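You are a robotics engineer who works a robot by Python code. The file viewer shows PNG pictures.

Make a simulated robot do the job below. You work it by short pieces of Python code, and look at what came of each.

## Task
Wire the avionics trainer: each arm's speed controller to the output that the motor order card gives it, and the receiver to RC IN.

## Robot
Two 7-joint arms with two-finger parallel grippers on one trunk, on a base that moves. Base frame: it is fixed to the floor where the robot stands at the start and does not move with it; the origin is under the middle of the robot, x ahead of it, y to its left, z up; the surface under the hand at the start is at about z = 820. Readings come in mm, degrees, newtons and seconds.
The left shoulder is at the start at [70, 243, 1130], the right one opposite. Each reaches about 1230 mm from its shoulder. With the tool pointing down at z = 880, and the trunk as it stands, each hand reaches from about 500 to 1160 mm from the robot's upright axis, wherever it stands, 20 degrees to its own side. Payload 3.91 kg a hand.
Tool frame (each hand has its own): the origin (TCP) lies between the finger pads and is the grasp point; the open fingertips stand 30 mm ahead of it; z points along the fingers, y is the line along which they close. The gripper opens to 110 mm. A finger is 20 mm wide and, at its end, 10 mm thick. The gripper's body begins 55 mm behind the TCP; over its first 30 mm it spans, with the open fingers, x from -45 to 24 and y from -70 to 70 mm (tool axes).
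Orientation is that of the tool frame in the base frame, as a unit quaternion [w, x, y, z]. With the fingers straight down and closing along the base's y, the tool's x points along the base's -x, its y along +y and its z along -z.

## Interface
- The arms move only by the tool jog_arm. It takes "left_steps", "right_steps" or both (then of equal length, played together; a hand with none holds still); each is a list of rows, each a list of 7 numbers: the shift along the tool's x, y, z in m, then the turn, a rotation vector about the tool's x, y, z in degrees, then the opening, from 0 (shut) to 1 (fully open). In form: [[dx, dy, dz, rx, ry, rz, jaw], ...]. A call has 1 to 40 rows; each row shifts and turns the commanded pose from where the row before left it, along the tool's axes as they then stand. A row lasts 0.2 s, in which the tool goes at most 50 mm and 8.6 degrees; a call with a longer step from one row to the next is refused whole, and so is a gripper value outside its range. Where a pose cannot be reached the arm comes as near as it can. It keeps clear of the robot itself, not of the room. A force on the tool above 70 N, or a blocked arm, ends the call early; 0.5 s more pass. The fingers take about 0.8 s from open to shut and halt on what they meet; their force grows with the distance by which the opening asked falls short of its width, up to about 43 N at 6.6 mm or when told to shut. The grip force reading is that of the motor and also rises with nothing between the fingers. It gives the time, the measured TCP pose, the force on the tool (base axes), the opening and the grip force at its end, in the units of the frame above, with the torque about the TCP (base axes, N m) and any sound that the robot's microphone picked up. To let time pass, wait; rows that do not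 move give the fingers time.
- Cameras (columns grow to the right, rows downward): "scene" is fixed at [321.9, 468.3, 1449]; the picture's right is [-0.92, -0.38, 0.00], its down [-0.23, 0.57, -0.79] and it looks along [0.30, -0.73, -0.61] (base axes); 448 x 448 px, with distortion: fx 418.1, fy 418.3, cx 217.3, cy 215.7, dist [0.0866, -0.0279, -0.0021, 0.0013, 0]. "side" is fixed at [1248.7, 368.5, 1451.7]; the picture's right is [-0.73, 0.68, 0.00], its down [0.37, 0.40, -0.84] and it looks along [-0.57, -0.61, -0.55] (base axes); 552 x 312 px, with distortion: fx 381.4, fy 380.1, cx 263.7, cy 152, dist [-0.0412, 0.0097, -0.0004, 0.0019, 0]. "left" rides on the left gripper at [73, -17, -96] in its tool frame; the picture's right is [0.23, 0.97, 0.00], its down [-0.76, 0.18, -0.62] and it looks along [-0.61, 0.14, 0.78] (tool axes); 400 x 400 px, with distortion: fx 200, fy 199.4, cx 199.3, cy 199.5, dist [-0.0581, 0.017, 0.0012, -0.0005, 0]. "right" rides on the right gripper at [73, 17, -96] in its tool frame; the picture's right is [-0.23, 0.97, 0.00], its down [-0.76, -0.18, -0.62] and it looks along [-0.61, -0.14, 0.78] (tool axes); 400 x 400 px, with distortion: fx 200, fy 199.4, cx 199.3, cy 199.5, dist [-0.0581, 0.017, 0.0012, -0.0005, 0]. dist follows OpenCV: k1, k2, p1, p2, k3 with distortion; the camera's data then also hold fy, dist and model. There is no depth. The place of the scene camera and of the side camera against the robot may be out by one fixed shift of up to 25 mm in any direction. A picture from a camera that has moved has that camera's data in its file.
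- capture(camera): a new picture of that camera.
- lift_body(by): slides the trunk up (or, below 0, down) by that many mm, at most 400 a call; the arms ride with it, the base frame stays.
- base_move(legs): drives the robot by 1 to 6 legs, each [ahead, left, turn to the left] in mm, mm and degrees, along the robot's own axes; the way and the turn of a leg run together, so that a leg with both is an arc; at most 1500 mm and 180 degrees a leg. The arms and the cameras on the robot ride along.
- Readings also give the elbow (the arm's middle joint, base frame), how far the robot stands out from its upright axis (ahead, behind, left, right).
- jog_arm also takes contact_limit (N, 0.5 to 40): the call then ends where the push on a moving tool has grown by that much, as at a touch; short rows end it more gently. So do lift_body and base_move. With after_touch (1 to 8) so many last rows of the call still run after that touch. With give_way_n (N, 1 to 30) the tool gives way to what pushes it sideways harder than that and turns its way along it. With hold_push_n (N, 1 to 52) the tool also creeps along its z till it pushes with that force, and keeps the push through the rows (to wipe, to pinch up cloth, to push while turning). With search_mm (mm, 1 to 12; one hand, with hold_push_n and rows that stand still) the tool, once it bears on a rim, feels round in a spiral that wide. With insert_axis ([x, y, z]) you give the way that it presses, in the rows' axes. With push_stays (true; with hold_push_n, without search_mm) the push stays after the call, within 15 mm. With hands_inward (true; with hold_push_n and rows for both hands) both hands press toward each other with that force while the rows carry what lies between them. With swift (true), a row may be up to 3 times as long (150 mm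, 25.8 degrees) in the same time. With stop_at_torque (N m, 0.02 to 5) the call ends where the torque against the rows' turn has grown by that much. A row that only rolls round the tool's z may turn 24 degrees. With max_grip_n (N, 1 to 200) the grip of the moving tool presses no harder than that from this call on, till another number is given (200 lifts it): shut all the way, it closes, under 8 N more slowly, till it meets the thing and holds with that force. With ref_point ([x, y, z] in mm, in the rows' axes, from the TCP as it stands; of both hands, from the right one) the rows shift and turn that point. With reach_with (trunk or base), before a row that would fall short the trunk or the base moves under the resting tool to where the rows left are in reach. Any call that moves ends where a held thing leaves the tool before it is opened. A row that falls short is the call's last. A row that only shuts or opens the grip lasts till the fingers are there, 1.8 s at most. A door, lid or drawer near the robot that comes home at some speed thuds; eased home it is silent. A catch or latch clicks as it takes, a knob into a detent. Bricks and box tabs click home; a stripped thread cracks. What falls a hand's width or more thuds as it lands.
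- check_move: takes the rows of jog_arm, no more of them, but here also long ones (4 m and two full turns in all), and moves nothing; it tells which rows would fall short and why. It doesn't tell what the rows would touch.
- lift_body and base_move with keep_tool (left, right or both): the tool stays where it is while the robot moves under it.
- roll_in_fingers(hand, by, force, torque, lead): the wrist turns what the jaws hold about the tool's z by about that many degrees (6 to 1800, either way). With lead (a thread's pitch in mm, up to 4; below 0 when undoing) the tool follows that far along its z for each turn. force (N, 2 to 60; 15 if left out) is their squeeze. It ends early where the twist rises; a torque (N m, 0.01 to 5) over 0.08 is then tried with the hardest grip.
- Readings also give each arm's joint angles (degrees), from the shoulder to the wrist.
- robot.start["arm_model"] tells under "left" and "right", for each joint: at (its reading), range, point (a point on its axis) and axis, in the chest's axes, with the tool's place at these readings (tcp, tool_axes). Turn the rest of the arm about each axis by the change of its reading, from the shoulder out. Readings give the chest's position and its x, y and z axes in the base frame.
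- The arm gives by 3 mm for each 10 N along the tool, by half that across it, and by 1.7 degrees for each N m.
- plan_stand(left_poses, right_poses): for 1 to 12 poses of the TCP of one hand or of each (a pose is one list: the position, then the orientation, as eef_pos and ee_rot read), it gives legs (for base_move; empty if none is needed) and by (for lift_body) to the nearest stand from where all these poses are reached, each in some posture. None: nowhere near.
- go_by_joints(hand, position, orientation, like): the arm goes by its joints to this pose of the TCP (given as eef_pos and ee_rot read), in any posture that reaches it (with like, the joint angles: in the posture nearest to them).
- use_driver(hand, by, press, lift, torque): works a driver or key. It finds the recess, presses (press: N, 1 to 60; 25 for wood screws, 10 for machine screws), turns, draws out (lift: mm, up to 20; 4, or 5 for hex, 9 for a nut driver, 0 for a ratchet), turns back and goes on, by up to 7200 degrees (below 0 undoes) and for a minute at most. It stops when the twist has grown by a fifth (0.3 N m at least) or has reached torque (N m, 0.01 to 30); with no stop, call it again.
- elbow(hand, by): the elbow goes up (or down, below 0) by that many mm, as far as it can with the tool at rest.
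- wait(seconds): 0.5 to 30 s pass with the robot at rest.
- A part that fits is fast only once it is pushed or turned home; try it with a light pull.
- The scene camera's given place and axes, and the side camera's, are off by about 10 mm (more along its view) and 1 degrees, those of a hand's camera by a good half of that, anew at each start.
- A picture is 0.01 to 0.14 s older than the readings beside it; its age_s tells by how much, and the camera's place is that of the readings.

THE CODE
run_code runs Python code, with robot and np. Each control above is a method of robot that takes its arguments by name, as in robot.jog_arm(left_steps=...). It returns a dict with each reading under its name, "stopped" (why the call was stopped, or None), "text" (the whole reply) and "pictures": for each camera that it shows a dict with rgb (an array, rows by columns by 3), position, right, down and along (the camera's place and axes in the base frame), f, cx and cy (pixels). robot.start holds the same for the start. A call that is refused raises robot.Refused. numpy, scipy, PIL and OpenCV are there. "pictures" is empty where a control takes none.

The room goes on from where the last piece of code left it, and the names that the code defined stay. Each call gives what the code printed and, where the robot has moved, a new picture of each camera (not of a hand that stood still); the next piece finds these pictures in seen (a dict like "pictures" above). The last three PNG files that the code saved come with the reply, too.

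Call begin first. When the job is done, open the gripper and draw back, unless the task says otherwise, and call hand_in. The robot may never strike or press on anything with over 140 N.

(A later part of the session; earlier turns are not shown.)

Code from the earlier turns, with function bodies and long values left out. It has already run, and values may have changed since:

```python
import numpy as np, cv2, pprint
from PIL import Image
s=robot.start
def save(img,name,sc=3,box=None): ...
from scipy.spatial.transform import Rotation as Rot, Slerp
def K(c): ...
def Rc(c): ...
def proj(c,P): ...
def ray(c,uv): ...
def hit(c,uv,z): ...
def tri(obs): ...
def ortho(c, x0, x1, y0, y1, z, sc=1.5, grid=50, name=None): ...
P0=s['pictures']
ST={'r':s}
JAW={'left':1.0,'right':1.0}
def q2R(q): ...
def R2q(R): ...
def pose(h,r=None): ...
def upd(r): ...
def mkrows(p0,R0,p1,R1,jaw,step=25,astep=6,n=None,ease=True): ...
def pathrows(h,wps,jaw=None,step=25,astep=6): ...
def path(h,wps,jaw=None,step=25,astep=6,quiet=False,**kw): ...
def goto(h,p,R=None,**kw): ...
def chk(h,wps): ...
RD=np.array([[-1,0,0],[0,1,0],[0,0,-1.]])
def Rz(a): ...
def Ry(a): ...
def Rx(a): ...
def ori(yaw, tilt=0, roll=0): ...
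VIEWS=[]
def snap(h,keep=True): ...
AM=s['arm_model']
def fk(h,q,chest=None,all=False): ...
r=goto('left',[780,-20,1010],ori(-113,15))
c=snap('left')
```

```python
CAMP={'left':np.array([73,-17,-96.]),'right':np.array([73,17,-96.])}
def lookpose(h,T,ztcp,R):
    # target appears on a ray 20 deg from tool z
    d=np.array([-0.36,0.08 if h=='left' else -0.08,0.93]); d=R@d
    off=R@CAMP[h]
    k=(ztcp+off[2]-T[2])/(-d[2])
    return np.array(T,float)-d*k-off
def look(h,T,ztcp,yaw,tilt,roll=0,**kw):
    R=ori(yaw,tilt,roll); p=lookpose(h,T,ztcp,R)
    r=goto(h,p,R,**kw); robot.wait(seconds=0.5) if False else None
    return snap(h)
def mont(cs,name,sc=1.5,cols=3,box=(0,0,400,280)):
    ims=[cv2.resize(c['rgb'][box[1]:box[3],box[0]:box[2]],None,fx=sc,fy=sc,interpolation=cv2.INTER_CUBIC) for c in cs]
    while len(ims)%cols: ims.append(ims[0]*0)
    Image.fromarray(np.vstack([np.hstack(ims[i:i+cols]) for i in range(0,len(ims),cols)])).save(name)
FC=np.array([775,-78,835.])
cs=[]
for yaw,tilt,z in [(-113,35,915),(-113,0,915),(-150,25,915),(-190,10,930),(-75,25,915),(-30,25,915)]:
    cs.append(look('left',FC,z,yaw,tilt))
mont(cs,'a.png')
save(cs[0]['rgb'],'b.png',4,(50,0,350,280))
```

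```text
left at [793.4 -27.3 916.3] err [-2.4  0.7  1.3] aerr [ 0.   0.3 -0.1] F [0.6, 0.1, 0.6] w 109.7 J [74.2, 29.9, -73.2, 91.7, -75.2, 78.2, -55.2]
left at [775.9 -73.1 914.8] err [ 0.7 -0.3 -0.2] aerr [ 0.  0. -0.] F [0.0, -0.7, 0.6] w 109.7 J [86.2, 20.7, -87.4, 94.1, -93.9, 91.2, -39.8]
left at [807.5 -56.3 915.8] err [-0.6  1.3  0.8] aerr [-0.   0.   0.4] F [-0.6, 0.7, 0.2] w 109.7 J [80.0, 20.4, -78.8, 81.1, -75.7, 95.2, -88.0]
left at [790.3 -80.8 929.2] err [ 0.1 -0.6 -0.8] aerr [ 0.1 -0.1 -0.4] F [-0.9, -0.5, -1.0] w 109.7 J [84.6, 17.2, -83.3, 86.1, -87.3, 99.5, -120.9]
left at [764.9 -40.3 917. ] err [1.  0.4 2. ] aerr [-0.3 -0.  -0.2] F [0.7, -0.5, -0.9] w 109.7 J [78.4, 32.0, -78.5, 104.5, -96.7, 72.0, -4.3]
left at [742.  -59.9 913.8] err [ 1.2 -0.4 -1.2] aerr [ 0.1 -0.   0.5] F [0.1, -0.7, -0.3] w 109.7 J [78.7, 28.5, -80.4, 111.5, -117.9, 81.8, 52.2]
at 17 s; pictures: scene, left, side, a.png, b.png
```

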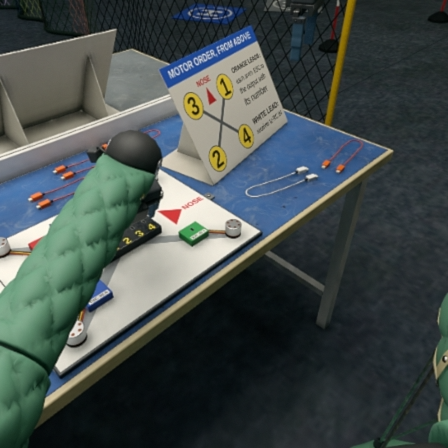

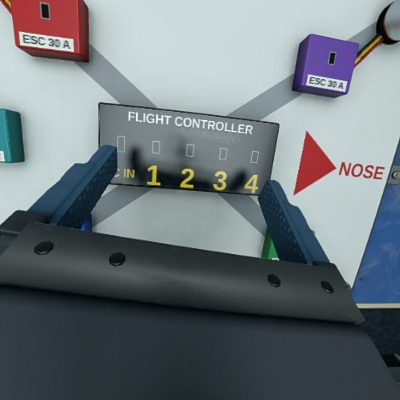

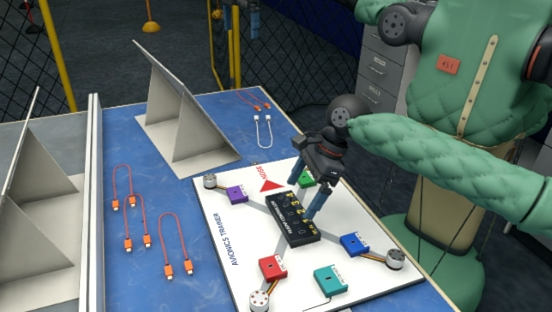

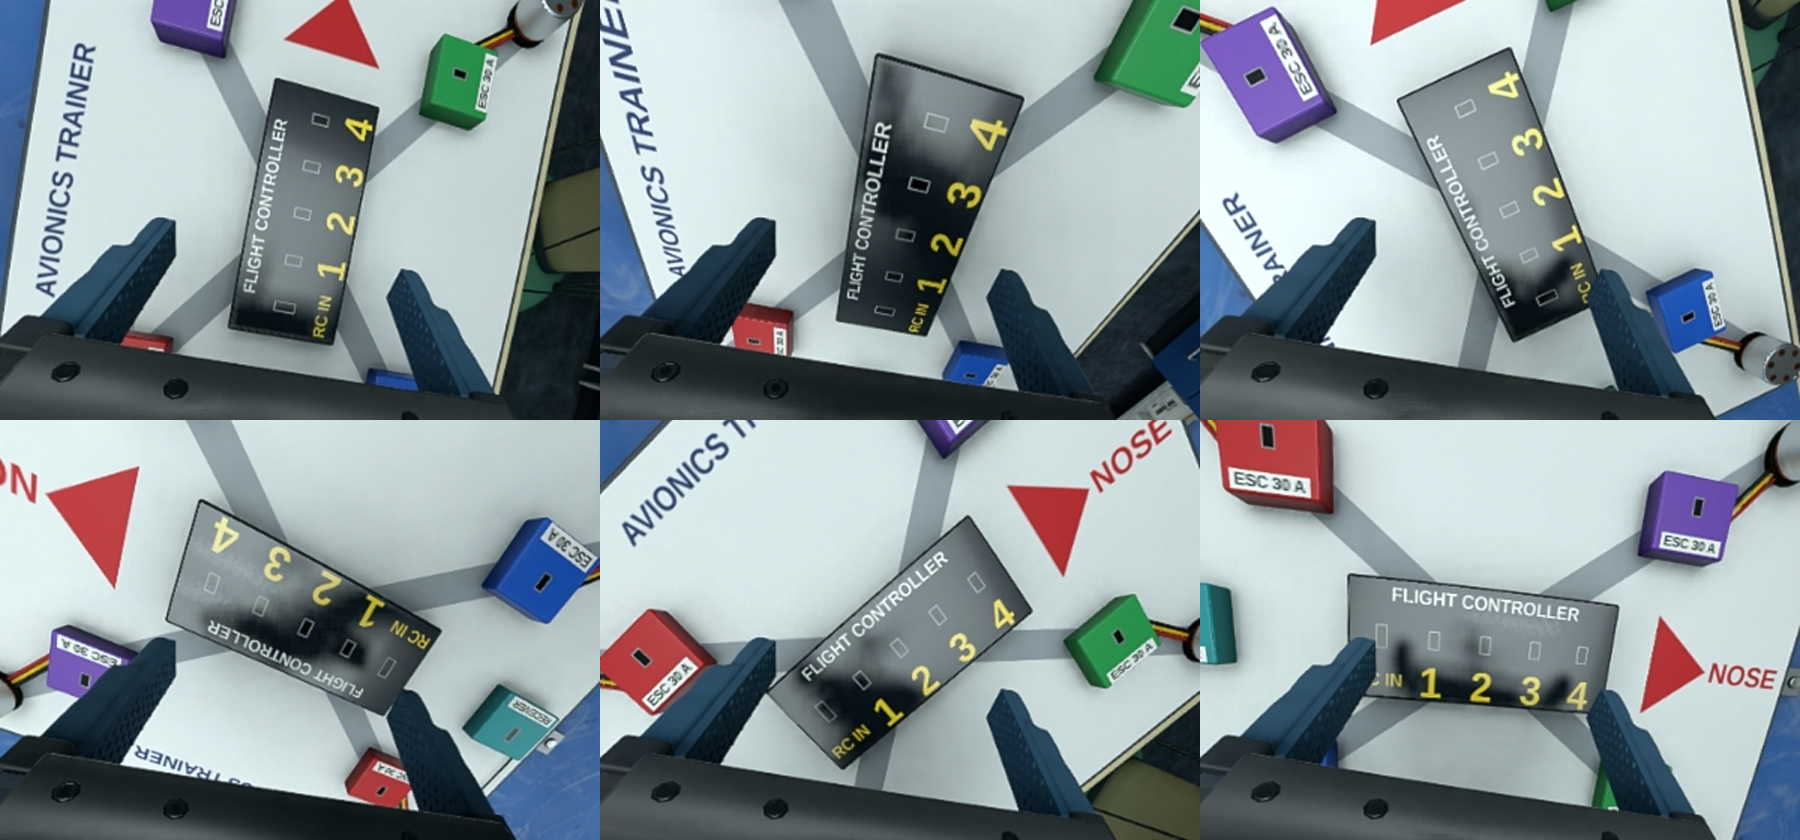

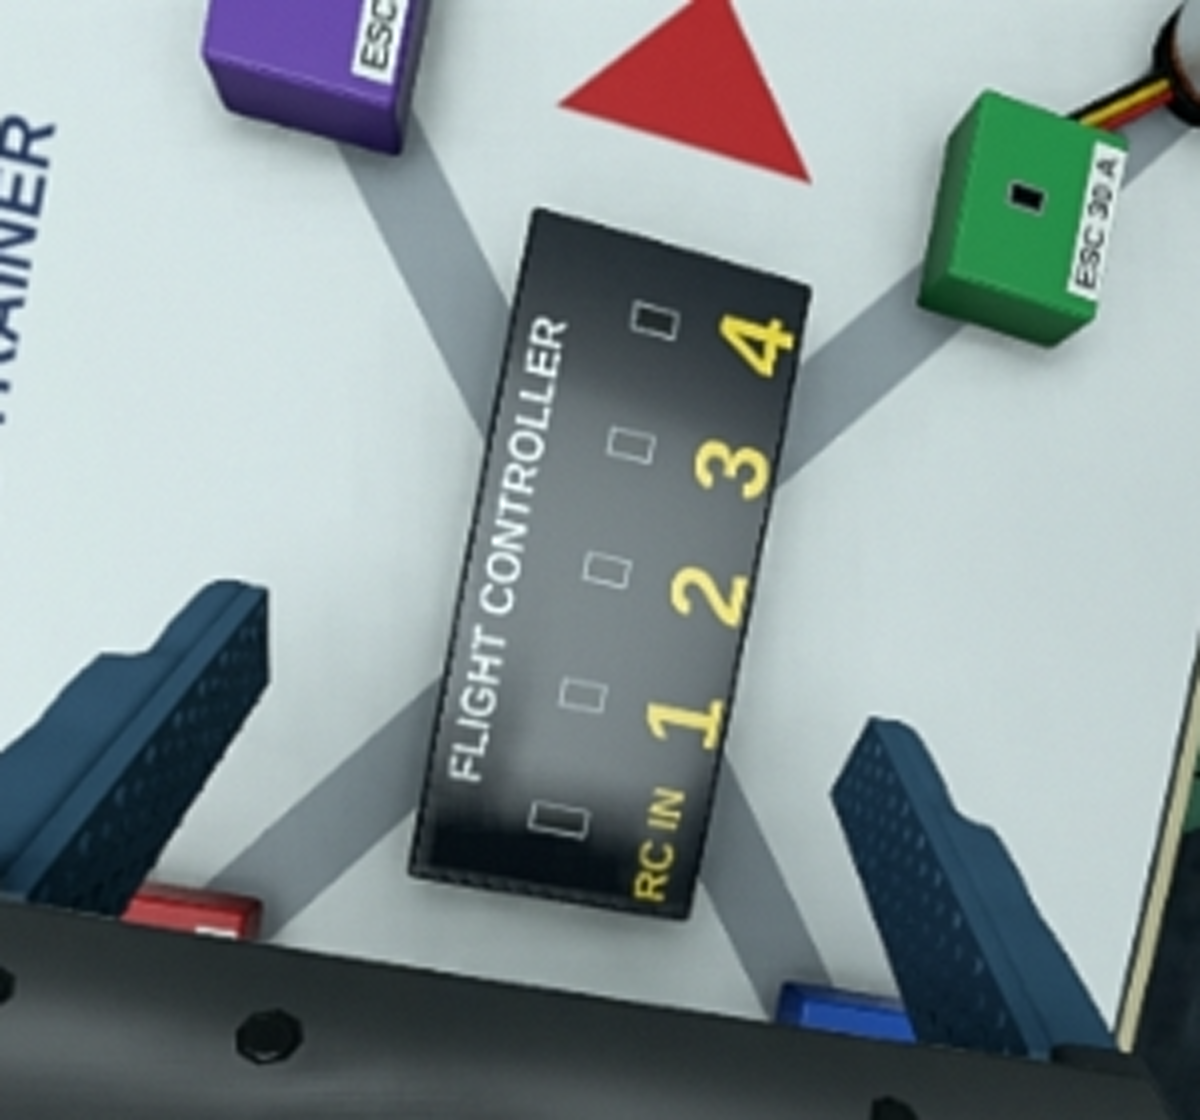

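```python
def settle(t=0.5): return upd(robot.wait(seconds=t))
p_before=pose('left')[0]; settle(); print(p_before,pose('left')[0]); c=snap('left'); print(c['position'],VIEWS[-2]['position'])
def look(h,T,ztcp,yaw,tilt,roll=0,**kw):
    R=ori(yaw,tilt,roll); p=lookpose(h,T,ztcp,R)
    r=goto(h,p,R,**kw); settle()
    return snap(h)
cs=[]
for T,yaw,tilt,z in [([625,-150,835],-60,20,920),([625,-150,835],-120,25,920),([810,-230,835],-113,30,920),([810,-230,835],-60,25,920),
                     ([900,10,835],-60,25,920),([900,10,835],-130,20,920),([850,95,835],-113,25,920),([735,75,835],-140,20,920),([780,85,835],-70,15,920)]:
    cs.append(look('left',T,z,yaw,tilt))
mont(cs,'a.png')
```

```text
[742.  -59.9 913.8] [742.1 -60.2 913.3]
[ 771.3  -57.5 1031.5] [ 771.2  -57.1 1032. ]
left at [ 606.8 -125.1  918.9] err [-1.5 -2.1 -1.1] aerr [-0.1 -0.2 -0.2] F [-0.8, -0.7, 0.2] w 109.7 J [80.0, 24.5, -82.2, 120.3, -107.9, 80.8, 34.5]
left at [ 642.8 -113.8  922. ] err [-1.2  1.9  2. ] aerr [-0.   0.  -0.2] F [0.0, 0.7, 0.0] w 109.7 J [77.8, 25.4, -78.4, 108.6, -83.3, 79.6, -39.0]
left at [ 830.  -185.9  918.7] err [ 2.   0.6 -1.3] aerr [-0.2  0.2 -0.2] F [0.0, 0.0, -0.2] w 109.7 J [77.9, 12.9, -75.9, 77.6, -81.0, 78.8, -51.6]
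left at [ 790.  -197.2  920.2] err [ 0.2 -0.8  0.2] aerr [ 0.2 -0.2  0.2] F [0.4, 0.4, -0.3] w 109.7 J [81.7, 15.9, -83.0, 94.2, -106.0, 71.3, 18.6]
left at [878.7  44.4 920.8] err [-1.1  0.8  0.8] aerr [ 0.2 -0.2  0.2] F [0.3, -0.2, -0.4] w 109.7 J [79.9, 34.3, -79.3, 93.0, -97.5, 70.1, -2.4]
left at [920.1  34.8 919.2] err [ 0.4 -0.1 -0.8] aerr [-0.1  0.2 -0.2] F [0.2, -0.2, 0.1] w 109.7 J [82.5, 22.9, -79.0, 69.8, -79.5, 92.6, -83.1]
left at [864.2 132.4 920.1] err [-0.5  1.   0.1] aerr [-0.1  0.1  0.2] F [-0.5, 1.0, -0.2] w 109.7 J [79.4, 37.4, -76.6, 85.0, -76.3, 85.6, -66.5]
left at [757.2  94.4 921.1] err [-1.5 -1.7  1.1] aerr [0.  0.1 0. ] F [0.0, -0.2, 0.0] w 109.7 J [79.7, 37.9, -78.2, 98.3, -77.7, 92.9, -79.2]
left at [770.3 108.1 920.5] err [-0.3  0.5  0.5] aerr [0.3 0.2 0.1] F [-0.3, -0.3, -0.8] w 109.7 J [81.2, 42.8, -80.8, 106.7, -93.7, 80.1, -6.8]
at 44 s; pictures: scene, left, side, a.png
```

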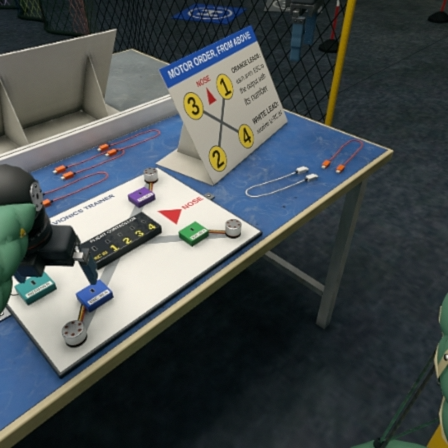

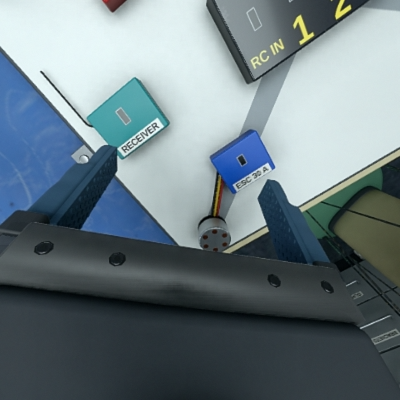

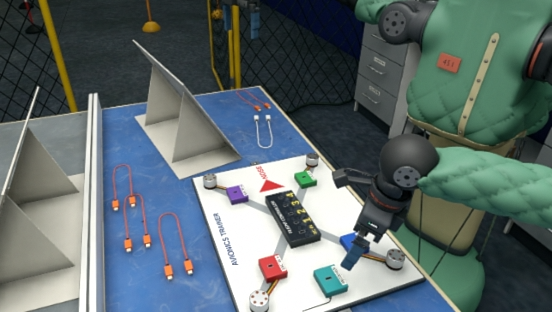

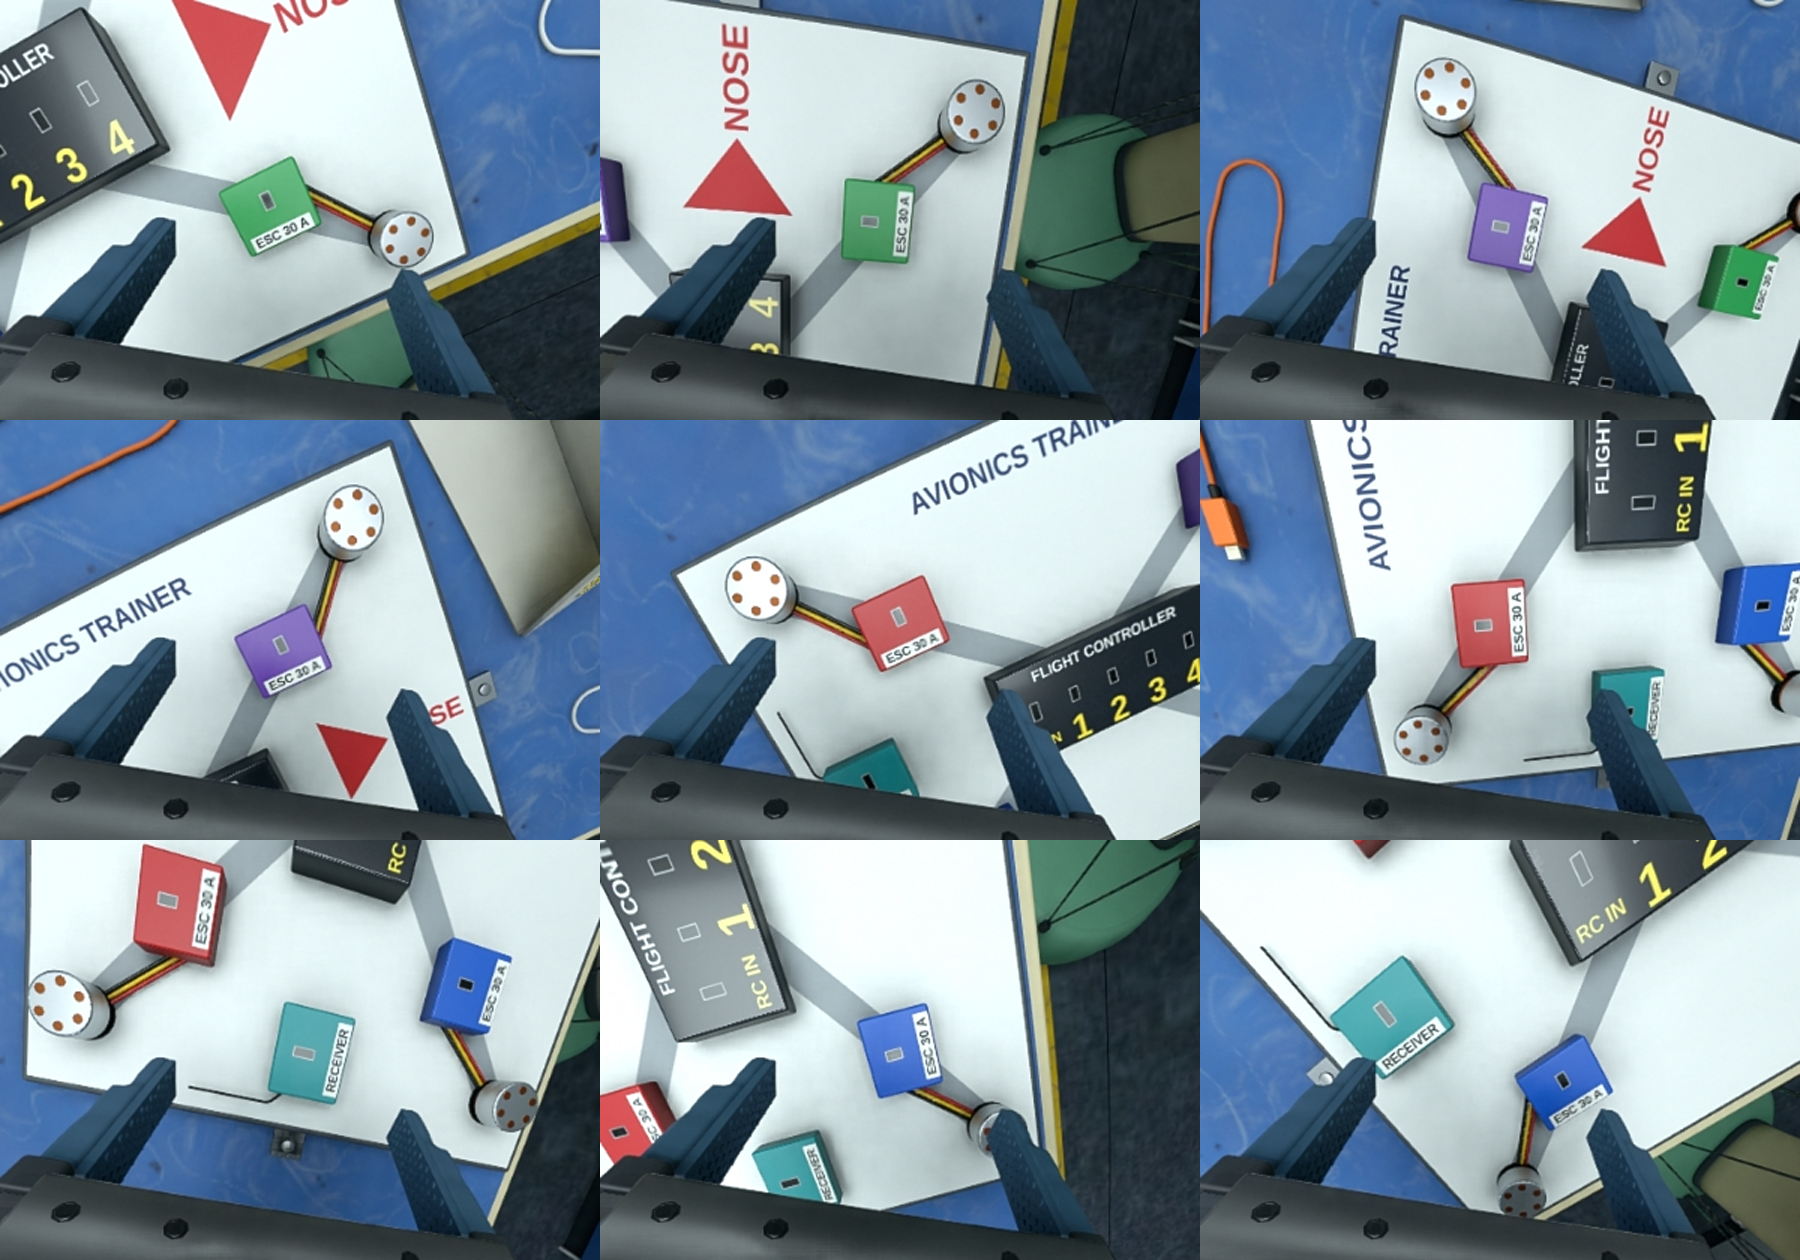

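```python
cs=[]
for T,yaw,tilt,z in [([1030,-150,815],-113,30,960),([1030,-270,815],-113,45,960),([1030,-200,815],-60,40,950),([1025,-135,815],-113,35,890)]:
    R=ori(yaw,tilt); p=lookpose('left',T,z,R); print(p)
    r=chk('left',[(p,R)])
    if 'every row is in reach' in r['text']:
        cs.append(look('left',T,z,yaw,tilt))
mont(cs,'a.png',2.2,2)
```

```text
[1056.15418158  -99.86225512  960.        ]
left hand would fall short: row 6 (row 6: the arm is stretched; short by 9.0 mm and 1.0 degrees; no clear posture reaches the last pose from here; it does with the base 100.0 mm ahead and 0.0 to the left; it does with the tool turned by [-10.0, -24.0, 15.0] degrees about the base axes; with reach_with the robot looks for a place from which the rows are in reach)
[1075.01600873 -179.810423    960.        ]
left hand would fall short: row 8 (row 8: the arm is stretched; short by 52.0 mm and 6.0 degrees; no clear posture reaches the last pose from here; it does with the base 200.0 mm ahead and 0.0 to the left; with reach_with the robot looks for a place from which the rows are in reach)
[ 993.34334682 -127.20183734  950.        ]
every row is in reach
left at [ 991.8 -128.5  948.7] err [-1.5 -1.3 -1.3] aerr [ 0.  -0.  -0.2] F [0.1, 0.2, -0.1] w 109.7 J [79.1, 15.7, -74.3, 70.9, -98.7, 58.3, -8.9]
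[1044.88858281  -85.97728558  890.        ]
every row is in reach
left at [1046.8  -85.4  890.6] err [1.9 0.6 0.6] aerr [-0.2  0.6  0.2] F [0.3, -0.6, 0.0] w 109.7 J [82.3, -3.4, -69.0, 20.0, -77.2, 90.3, -90.7]
at 51 s; pictures: scene, left, side, a.png
```

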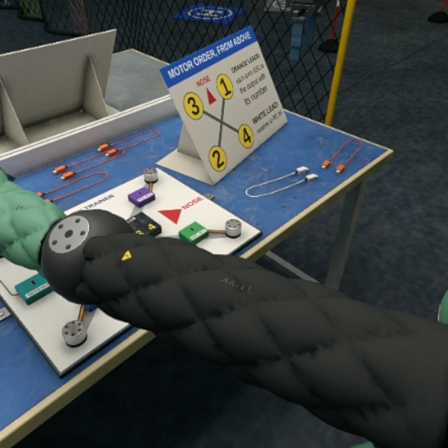

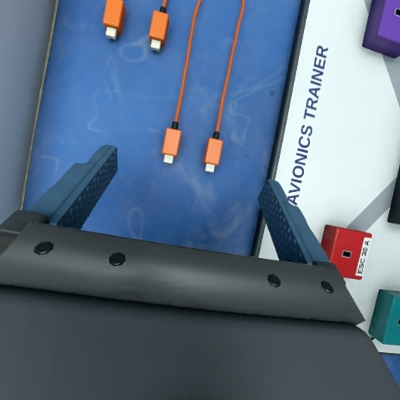

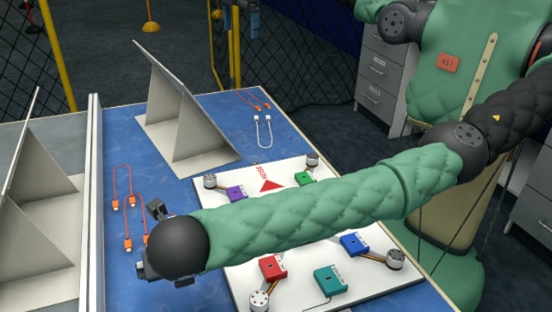

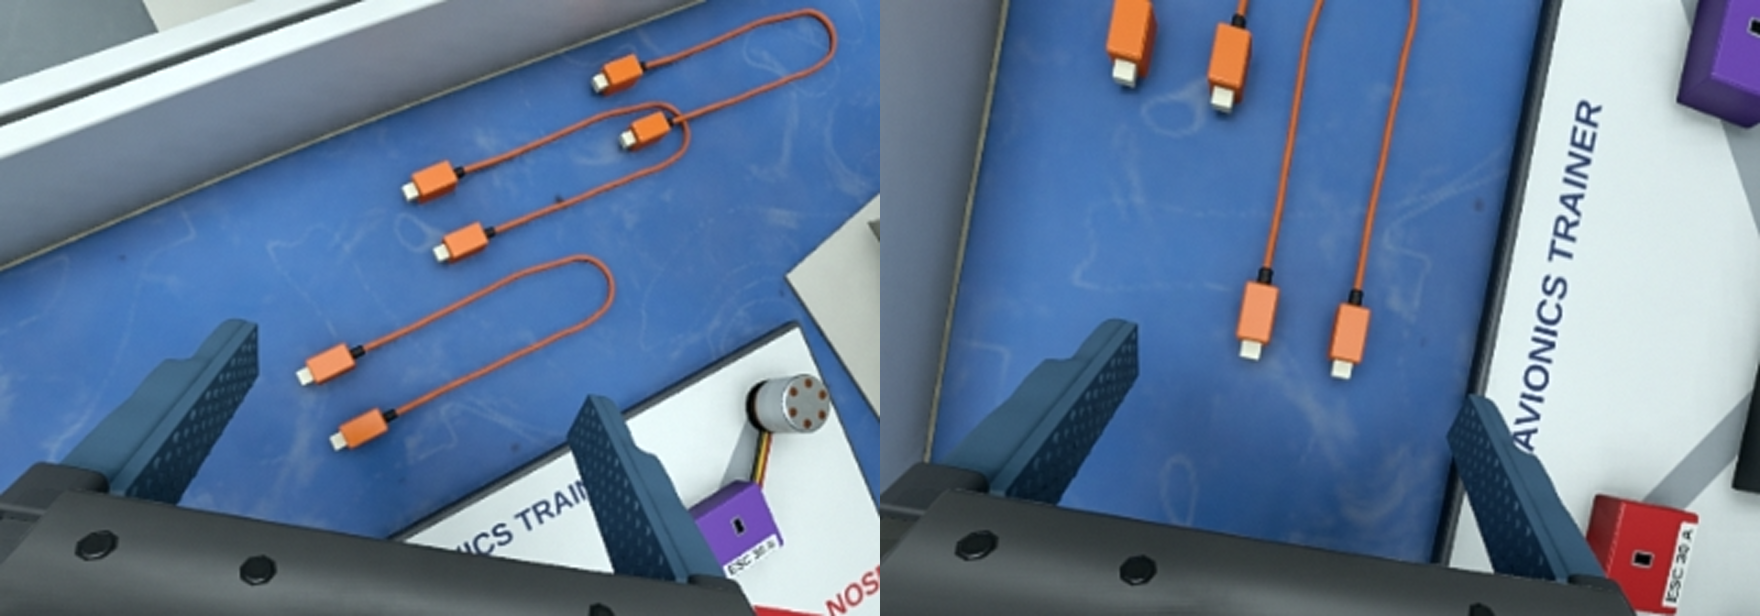

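```python
goto('left',[850,200,1020],ori(-113,20))
sc_,sd_=P0['scene'],P0['side']
def px(x,y,k): return ((x+0.5)/k-0.5,(y+0.5)/k-0.5)
for n,a,b in [('cardTL',(478,208),(550,253)),('cardTR',(752,77),(400,120)),('cardBL',(640,553),(724,474)),('baseback',(468,490),(538,538)),('tablecorner',(1178,450),(780,258)),('greensock',(577,687),(912,530)),('bluesock',(277,872),(1059,726))]:
    print(n,tri([(sc_,px(*a,3)),(sd_,px(*b,3))]))
cr=P0['right']; save(cr['rgb'],'a.png')
ortho(cr,250,950,-950,-200,812,1.3,name='b.png');
```

```text
left at [ 842.4  198.3 1019.7] err [-7.6 -1.7 -0.3] aerr [-0.3 -0.5  0.7] F [-0.5, 0.5, 0.2] w 109.7 J [82.8, 42.4, -71.2, 89.5, -77.7, 94.6, -64.1]
cardTL (array([ 818.99767283, -375.91695257, 1107.98738607]), [array([-0.9,  5.5]), array([-1.3, -5. ])])
cardTR (array([ 739.67555128, -786.83726064, 1111.00358753]), [array([-1. ,  5.6]), array([-1.1, -4.8])])
cardBL (array([ 676.26558392, -349.37970101,  846.03568773]), [array([-1.5,  4.5]), array([-1.5, -3.9])])
baseback (array([ 862.6915801 , -384.65942735,  845.78101882]), [array([-1.4,  4.3]), array([-1.6, -4.3])])
tablecorner (array([ 272.31839292, -711.16408048,  839.46423321]), [array([-1.8,  4.9]), array([-0.9, -3.4])])
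greensock (array([ 637.82474777, -143.77556104,  869.42214693]), [array([-1.7,  4.4]), array([-1.6, -3.6])])
bluesock (array([733.31382483,  79.20670698, 867.47254729]), [array([-2.3,  4. ]), array([-2.2, -3.3])])
at 54 s; pictures: scene, left, side, a.png, b.png
```

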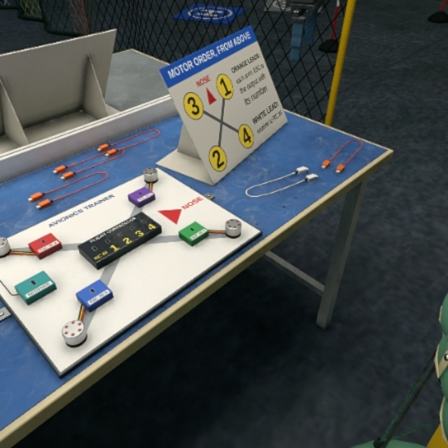

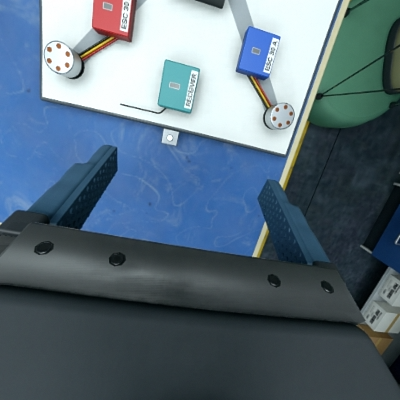

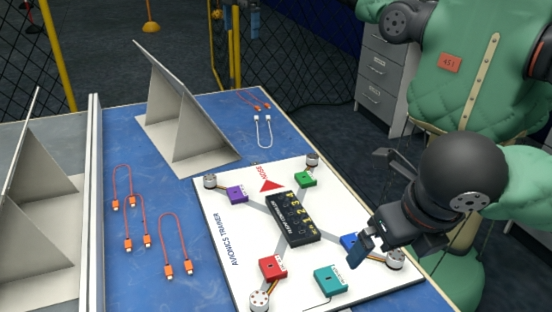

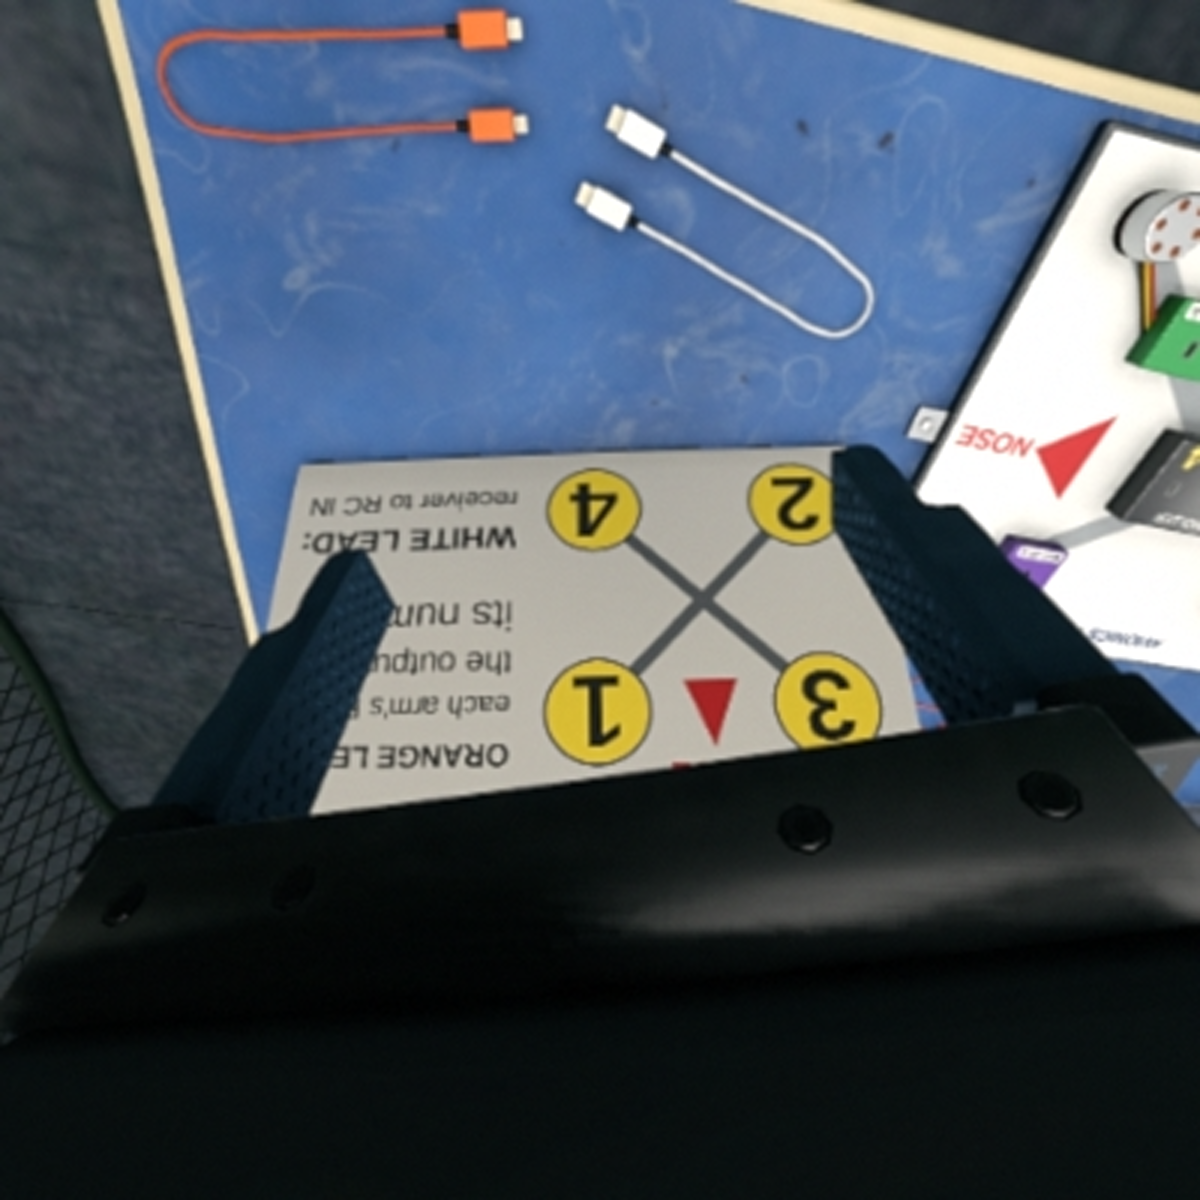

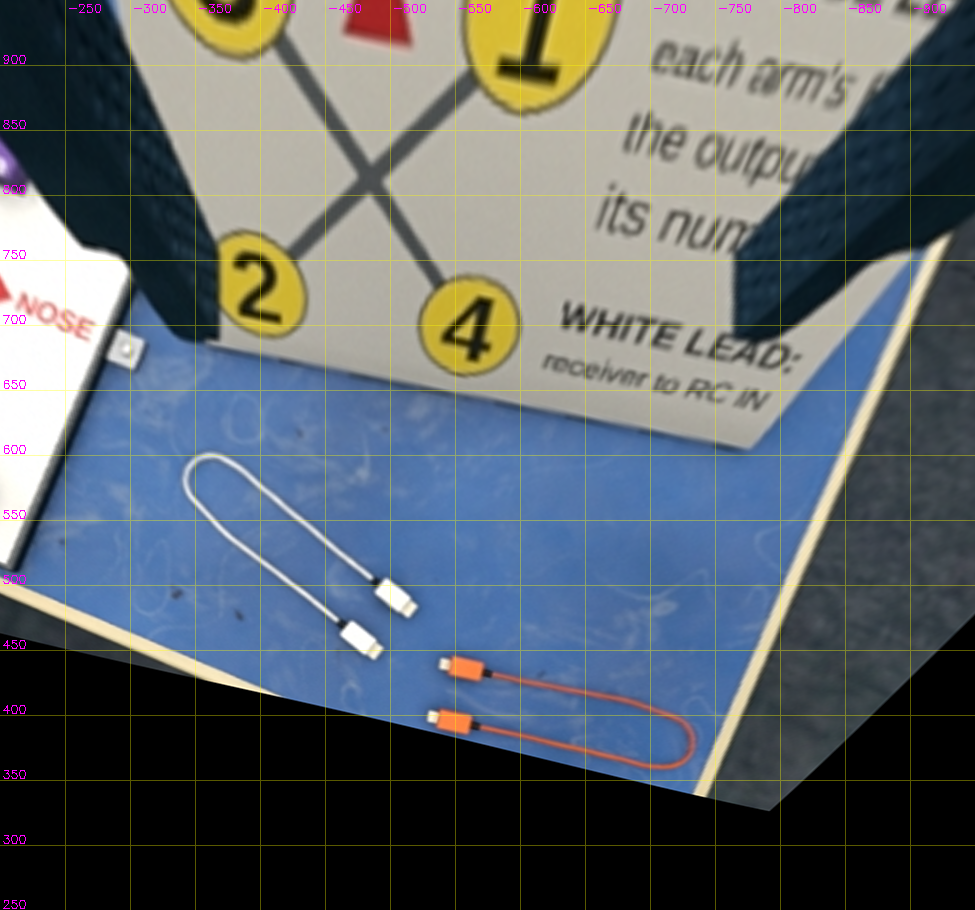

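```python
settle(); print(pose('left')[0])
r=goto('right',[480,-520,1000],ori(140,10)); settle()
cs=[snap('right')]
print(ST['r']['right_elbow'])
for T,yaw,tilt,z in [([450,-520,812],100,25,900),([450,-520,812],170,0,900)]:
    R=ori(yaw,tilt); p=lookpose('right',T,z,R); print(p)
    r=chk('right',[(p,R)])
    if 'every row is in reach' in r['text']:
        cs.append(look('right',T,z,yaw,tilt));print(ST['r']['right_elbow'])
mont(cs,'a.png',2.2,2)
```

```text
[ 842.5  198.8 1019.9]
right at [ 481.1 -520.2  997.8] err [ 1.1 -0.2 -2.2] aerr [ 0.1  0.1 -0. ] F [0.1, 0.2, 0.2] w 110.1 J [18.2, 107.0, -20.6, 128.1, 111.0, -82.0, 69.7]
[56.3, -761.4, 1280.1]
[ 456.40003326 -558.88124946  900.        ]
every row is in reach
right at [ 452.9 -557.5  902.1] err [-3.5  1.4  2.1] aerr [ 0.2  0.3 -0.2] F [0.7, 0.4, -0.4] w 110.1 J [21.3, 111.9, -43.1, 123.9, 125.4, -60.8, 86.6]
[30.8, -753.1, 1303.3]
[ 451.54371643 -521.46232252  900.        ]
every row is in reach
right at [ 451.5 -521.4  900.2] err [-0.   0.1  0.2] aerr [-0.1 -0.1  0.5] F [0.0, 0.1, -0.3] w 110.1 J [19.2, 108.4, -34.7, 135.3, 91.8, -67.4, 46.2]
[46.7, -763.1, 1285.1]
at 64 s; pictures: scene, right, side, a.png
```

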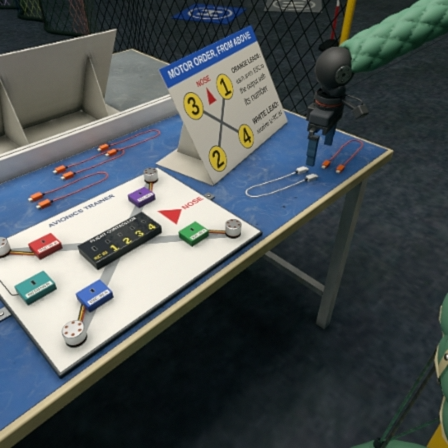

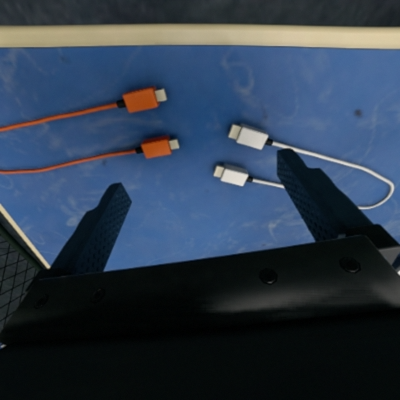

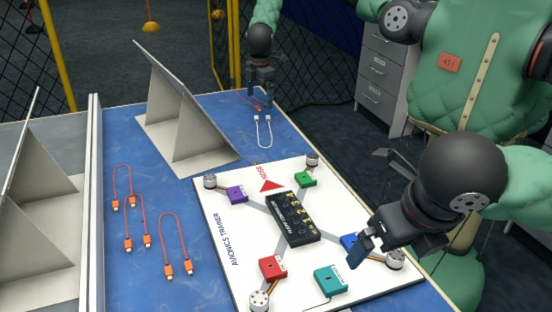

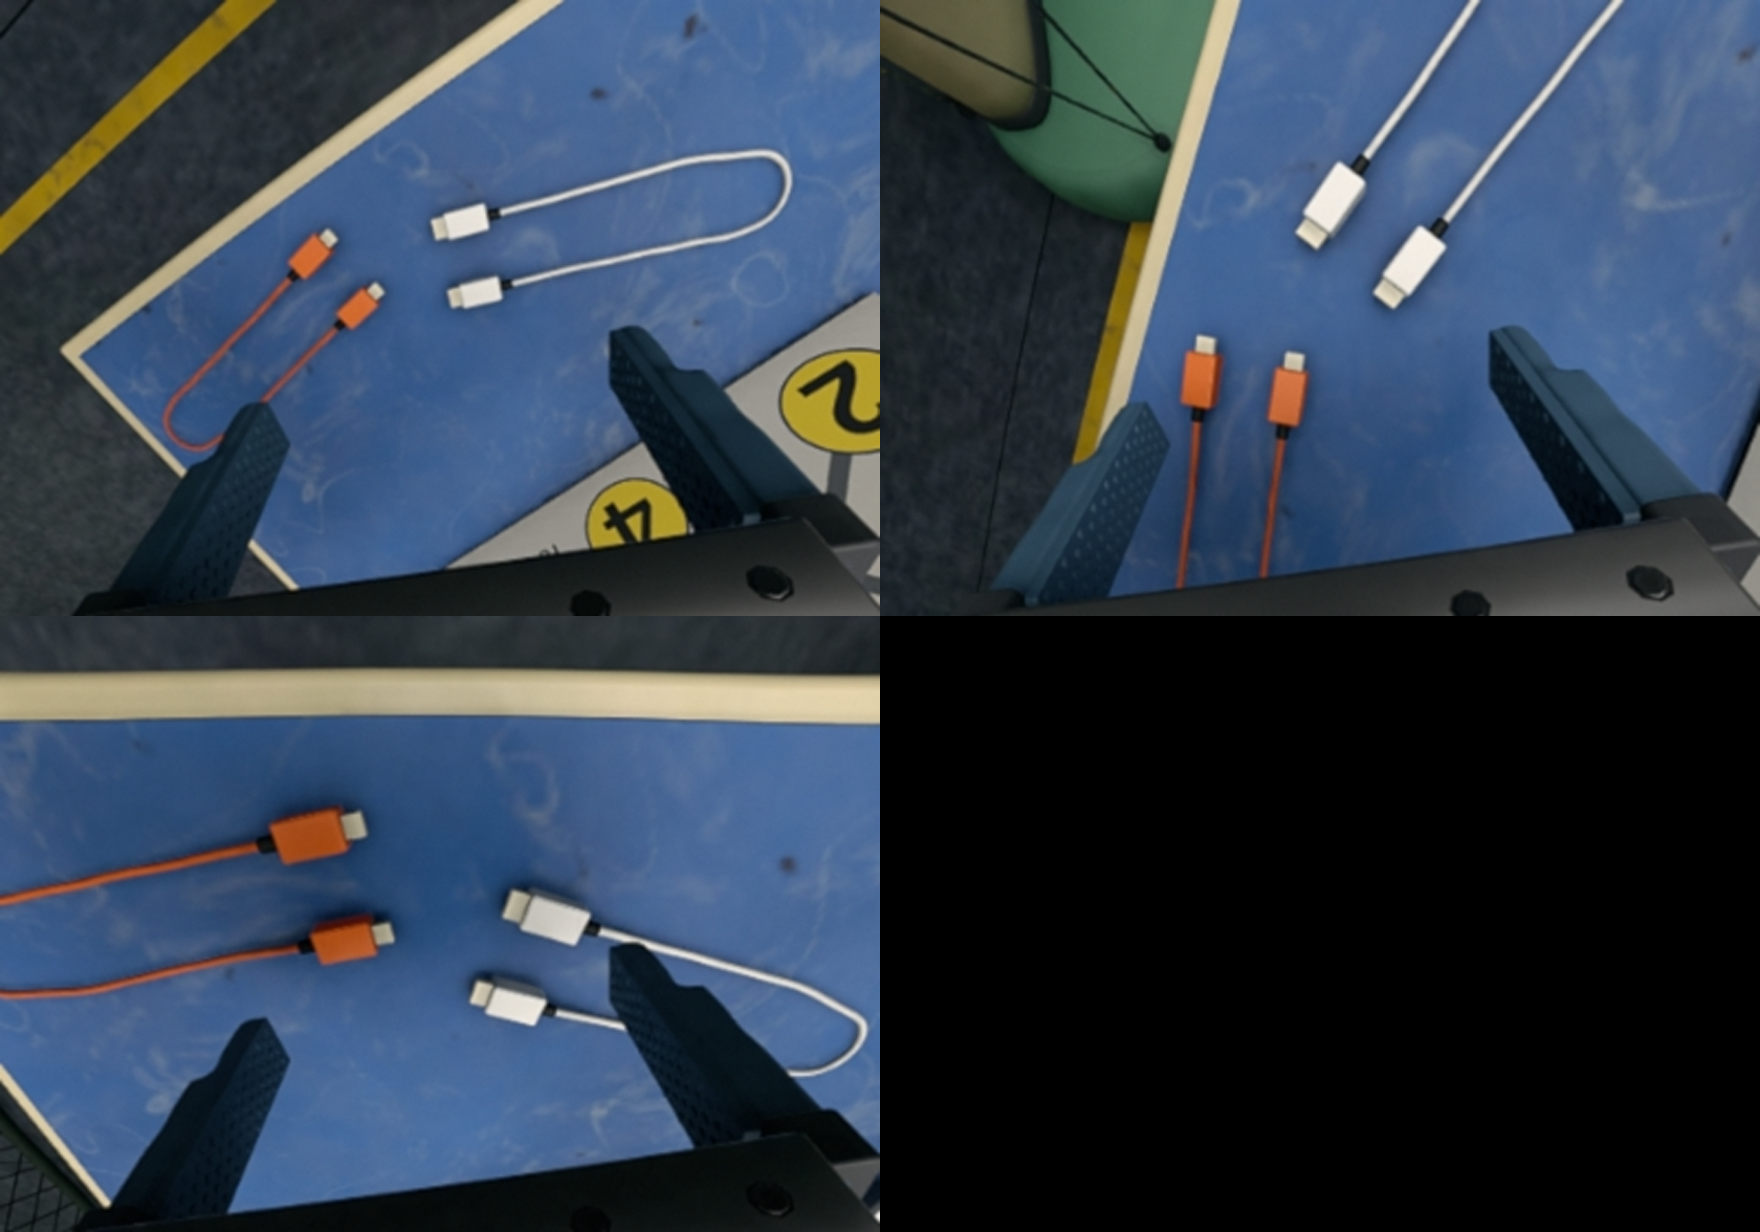

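```python
goto('right',[500,-450,980],ori(150,5))
goto('right',[650,-170,980],ori(150,10)); print(ST['r']['right_elbow'])
cs=[]
for T,yaw,tilt,z in [(FC,150,15,930),(FC,100,25,920),(FC,67,30,920),([700,-150,835],200,5,930),([735,50,835],110,25,925),([800,-40,835],130,0,925)]:
    R=ori(yaw,tilt); p=lookpose('right',T,z,R); print(p)
    r=chk('right',[(p,R)])
    if 'every row is in reach' in r['text']:
        cs.append(look('right',T,z,yaw,tilt));print(ST['r']['right_elbow'])
mont(cs,'a.png')
```

```text
right at [ 501.  -451.1  978.7] err [ 1.  -1.1 -1.3] aerr [ 0.2 -0.4 -0.4] F [-0.1, 0.4, 0.1] w 110.1 J [23.3, 83.1, -14.5, 132.7, 95.8, -101.6, 76.2]
right at [ 649.7 -167.9  977.1] err [-0.3  2.1 -2.9] aerr [-0.3  0.3  0.5] F [-0.1, -0.6, 0.6] w 110.1 J [76.9, 47.8, -69.1, 117.8, 97.0, -102.5, 100.0]
[450.7, -619.8, 1053.0]
[795.06700975 -89.96471352 930.        ]
every row is in reach
right at [794.8 -89.7 932.6] err [-0.3  0.3  2.6] aerr [-0.   0.4 -0.1] F [0.8, -0.5, -0.1] w 110.1 J [76.7, 33.3, -71.5, 93.7, 94.4, -101.5, 90.7]
[531.1, -509.4, 1033.1]
[ 781.12753889 -116.72489498  920.        ]
every row is in reach
right at [ 780.8 -116.8  920.5] err [-0.3 -0.1  0.5] aerr [ 0.  -0.3 -0. ] F [0.0, 0.3, -0.2] w 110.1 J [70.3, 42.0, -66.5, 101.8, 94.2, -83.8, 136.1]
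[476.6, -579.6, 1000.5]
[ 756.26380968 -121.15071395  920.        ]
every row is in reach
right at [ 756.6 -120.3  920.5] err [0.3 0.9 0.5] aerr [ 0.2  0.1 -0.1] F [0.0, 0.4, 0.3] w 110.1 J [67.4, 47.5, -65.5, 112.6, 81.7, -72.1, 173.4]
[437.3, -618.2, 989.0]
[ 707.01541681 -148.02817971  930.        ]
every row is in reach
right at [ 705.7 -145.5  929.4] err [-1.3  2.5 -0.6] aerr [-0.2  0.1 -0.1] F [-0.2, 0.5, -0.5] w 110.1 J [77.5, 42.4, -74.7, 111.3, 86.9, -103.0, 47.8]
[486.5, -578.4, 1048.6]
[748.25146397  12.7496909  925.        ]
every row is in reach
right at [750.5  10.1 925.4] err [ 2.2 -2.6  0.4] aerr [-0.2 -0.2  0.1] F [-0.3, 0.5, -0.3] w 110.1 J [72.3, 31.2, -69.1, 101.3, 93.7, -85.5, 136.7]
[532.4, -493.2, 993.5]
[799.87674317 -41.40883205 925.        ]
every row is in reach
right at [798.1 -41.5 924.6] err [-1.8 -0.1 -0.4] aerr [ 0.3  0.1 -0.1] F [0.5, 0.1, -1.0] w 110.1 J [80.8, 30.0, -78.3, 97.3, 82.6, -97.4, 116.1]
[551.7, -481.5, 1062.0]
at 89 s; pictures: scene, right, side, a.png
```

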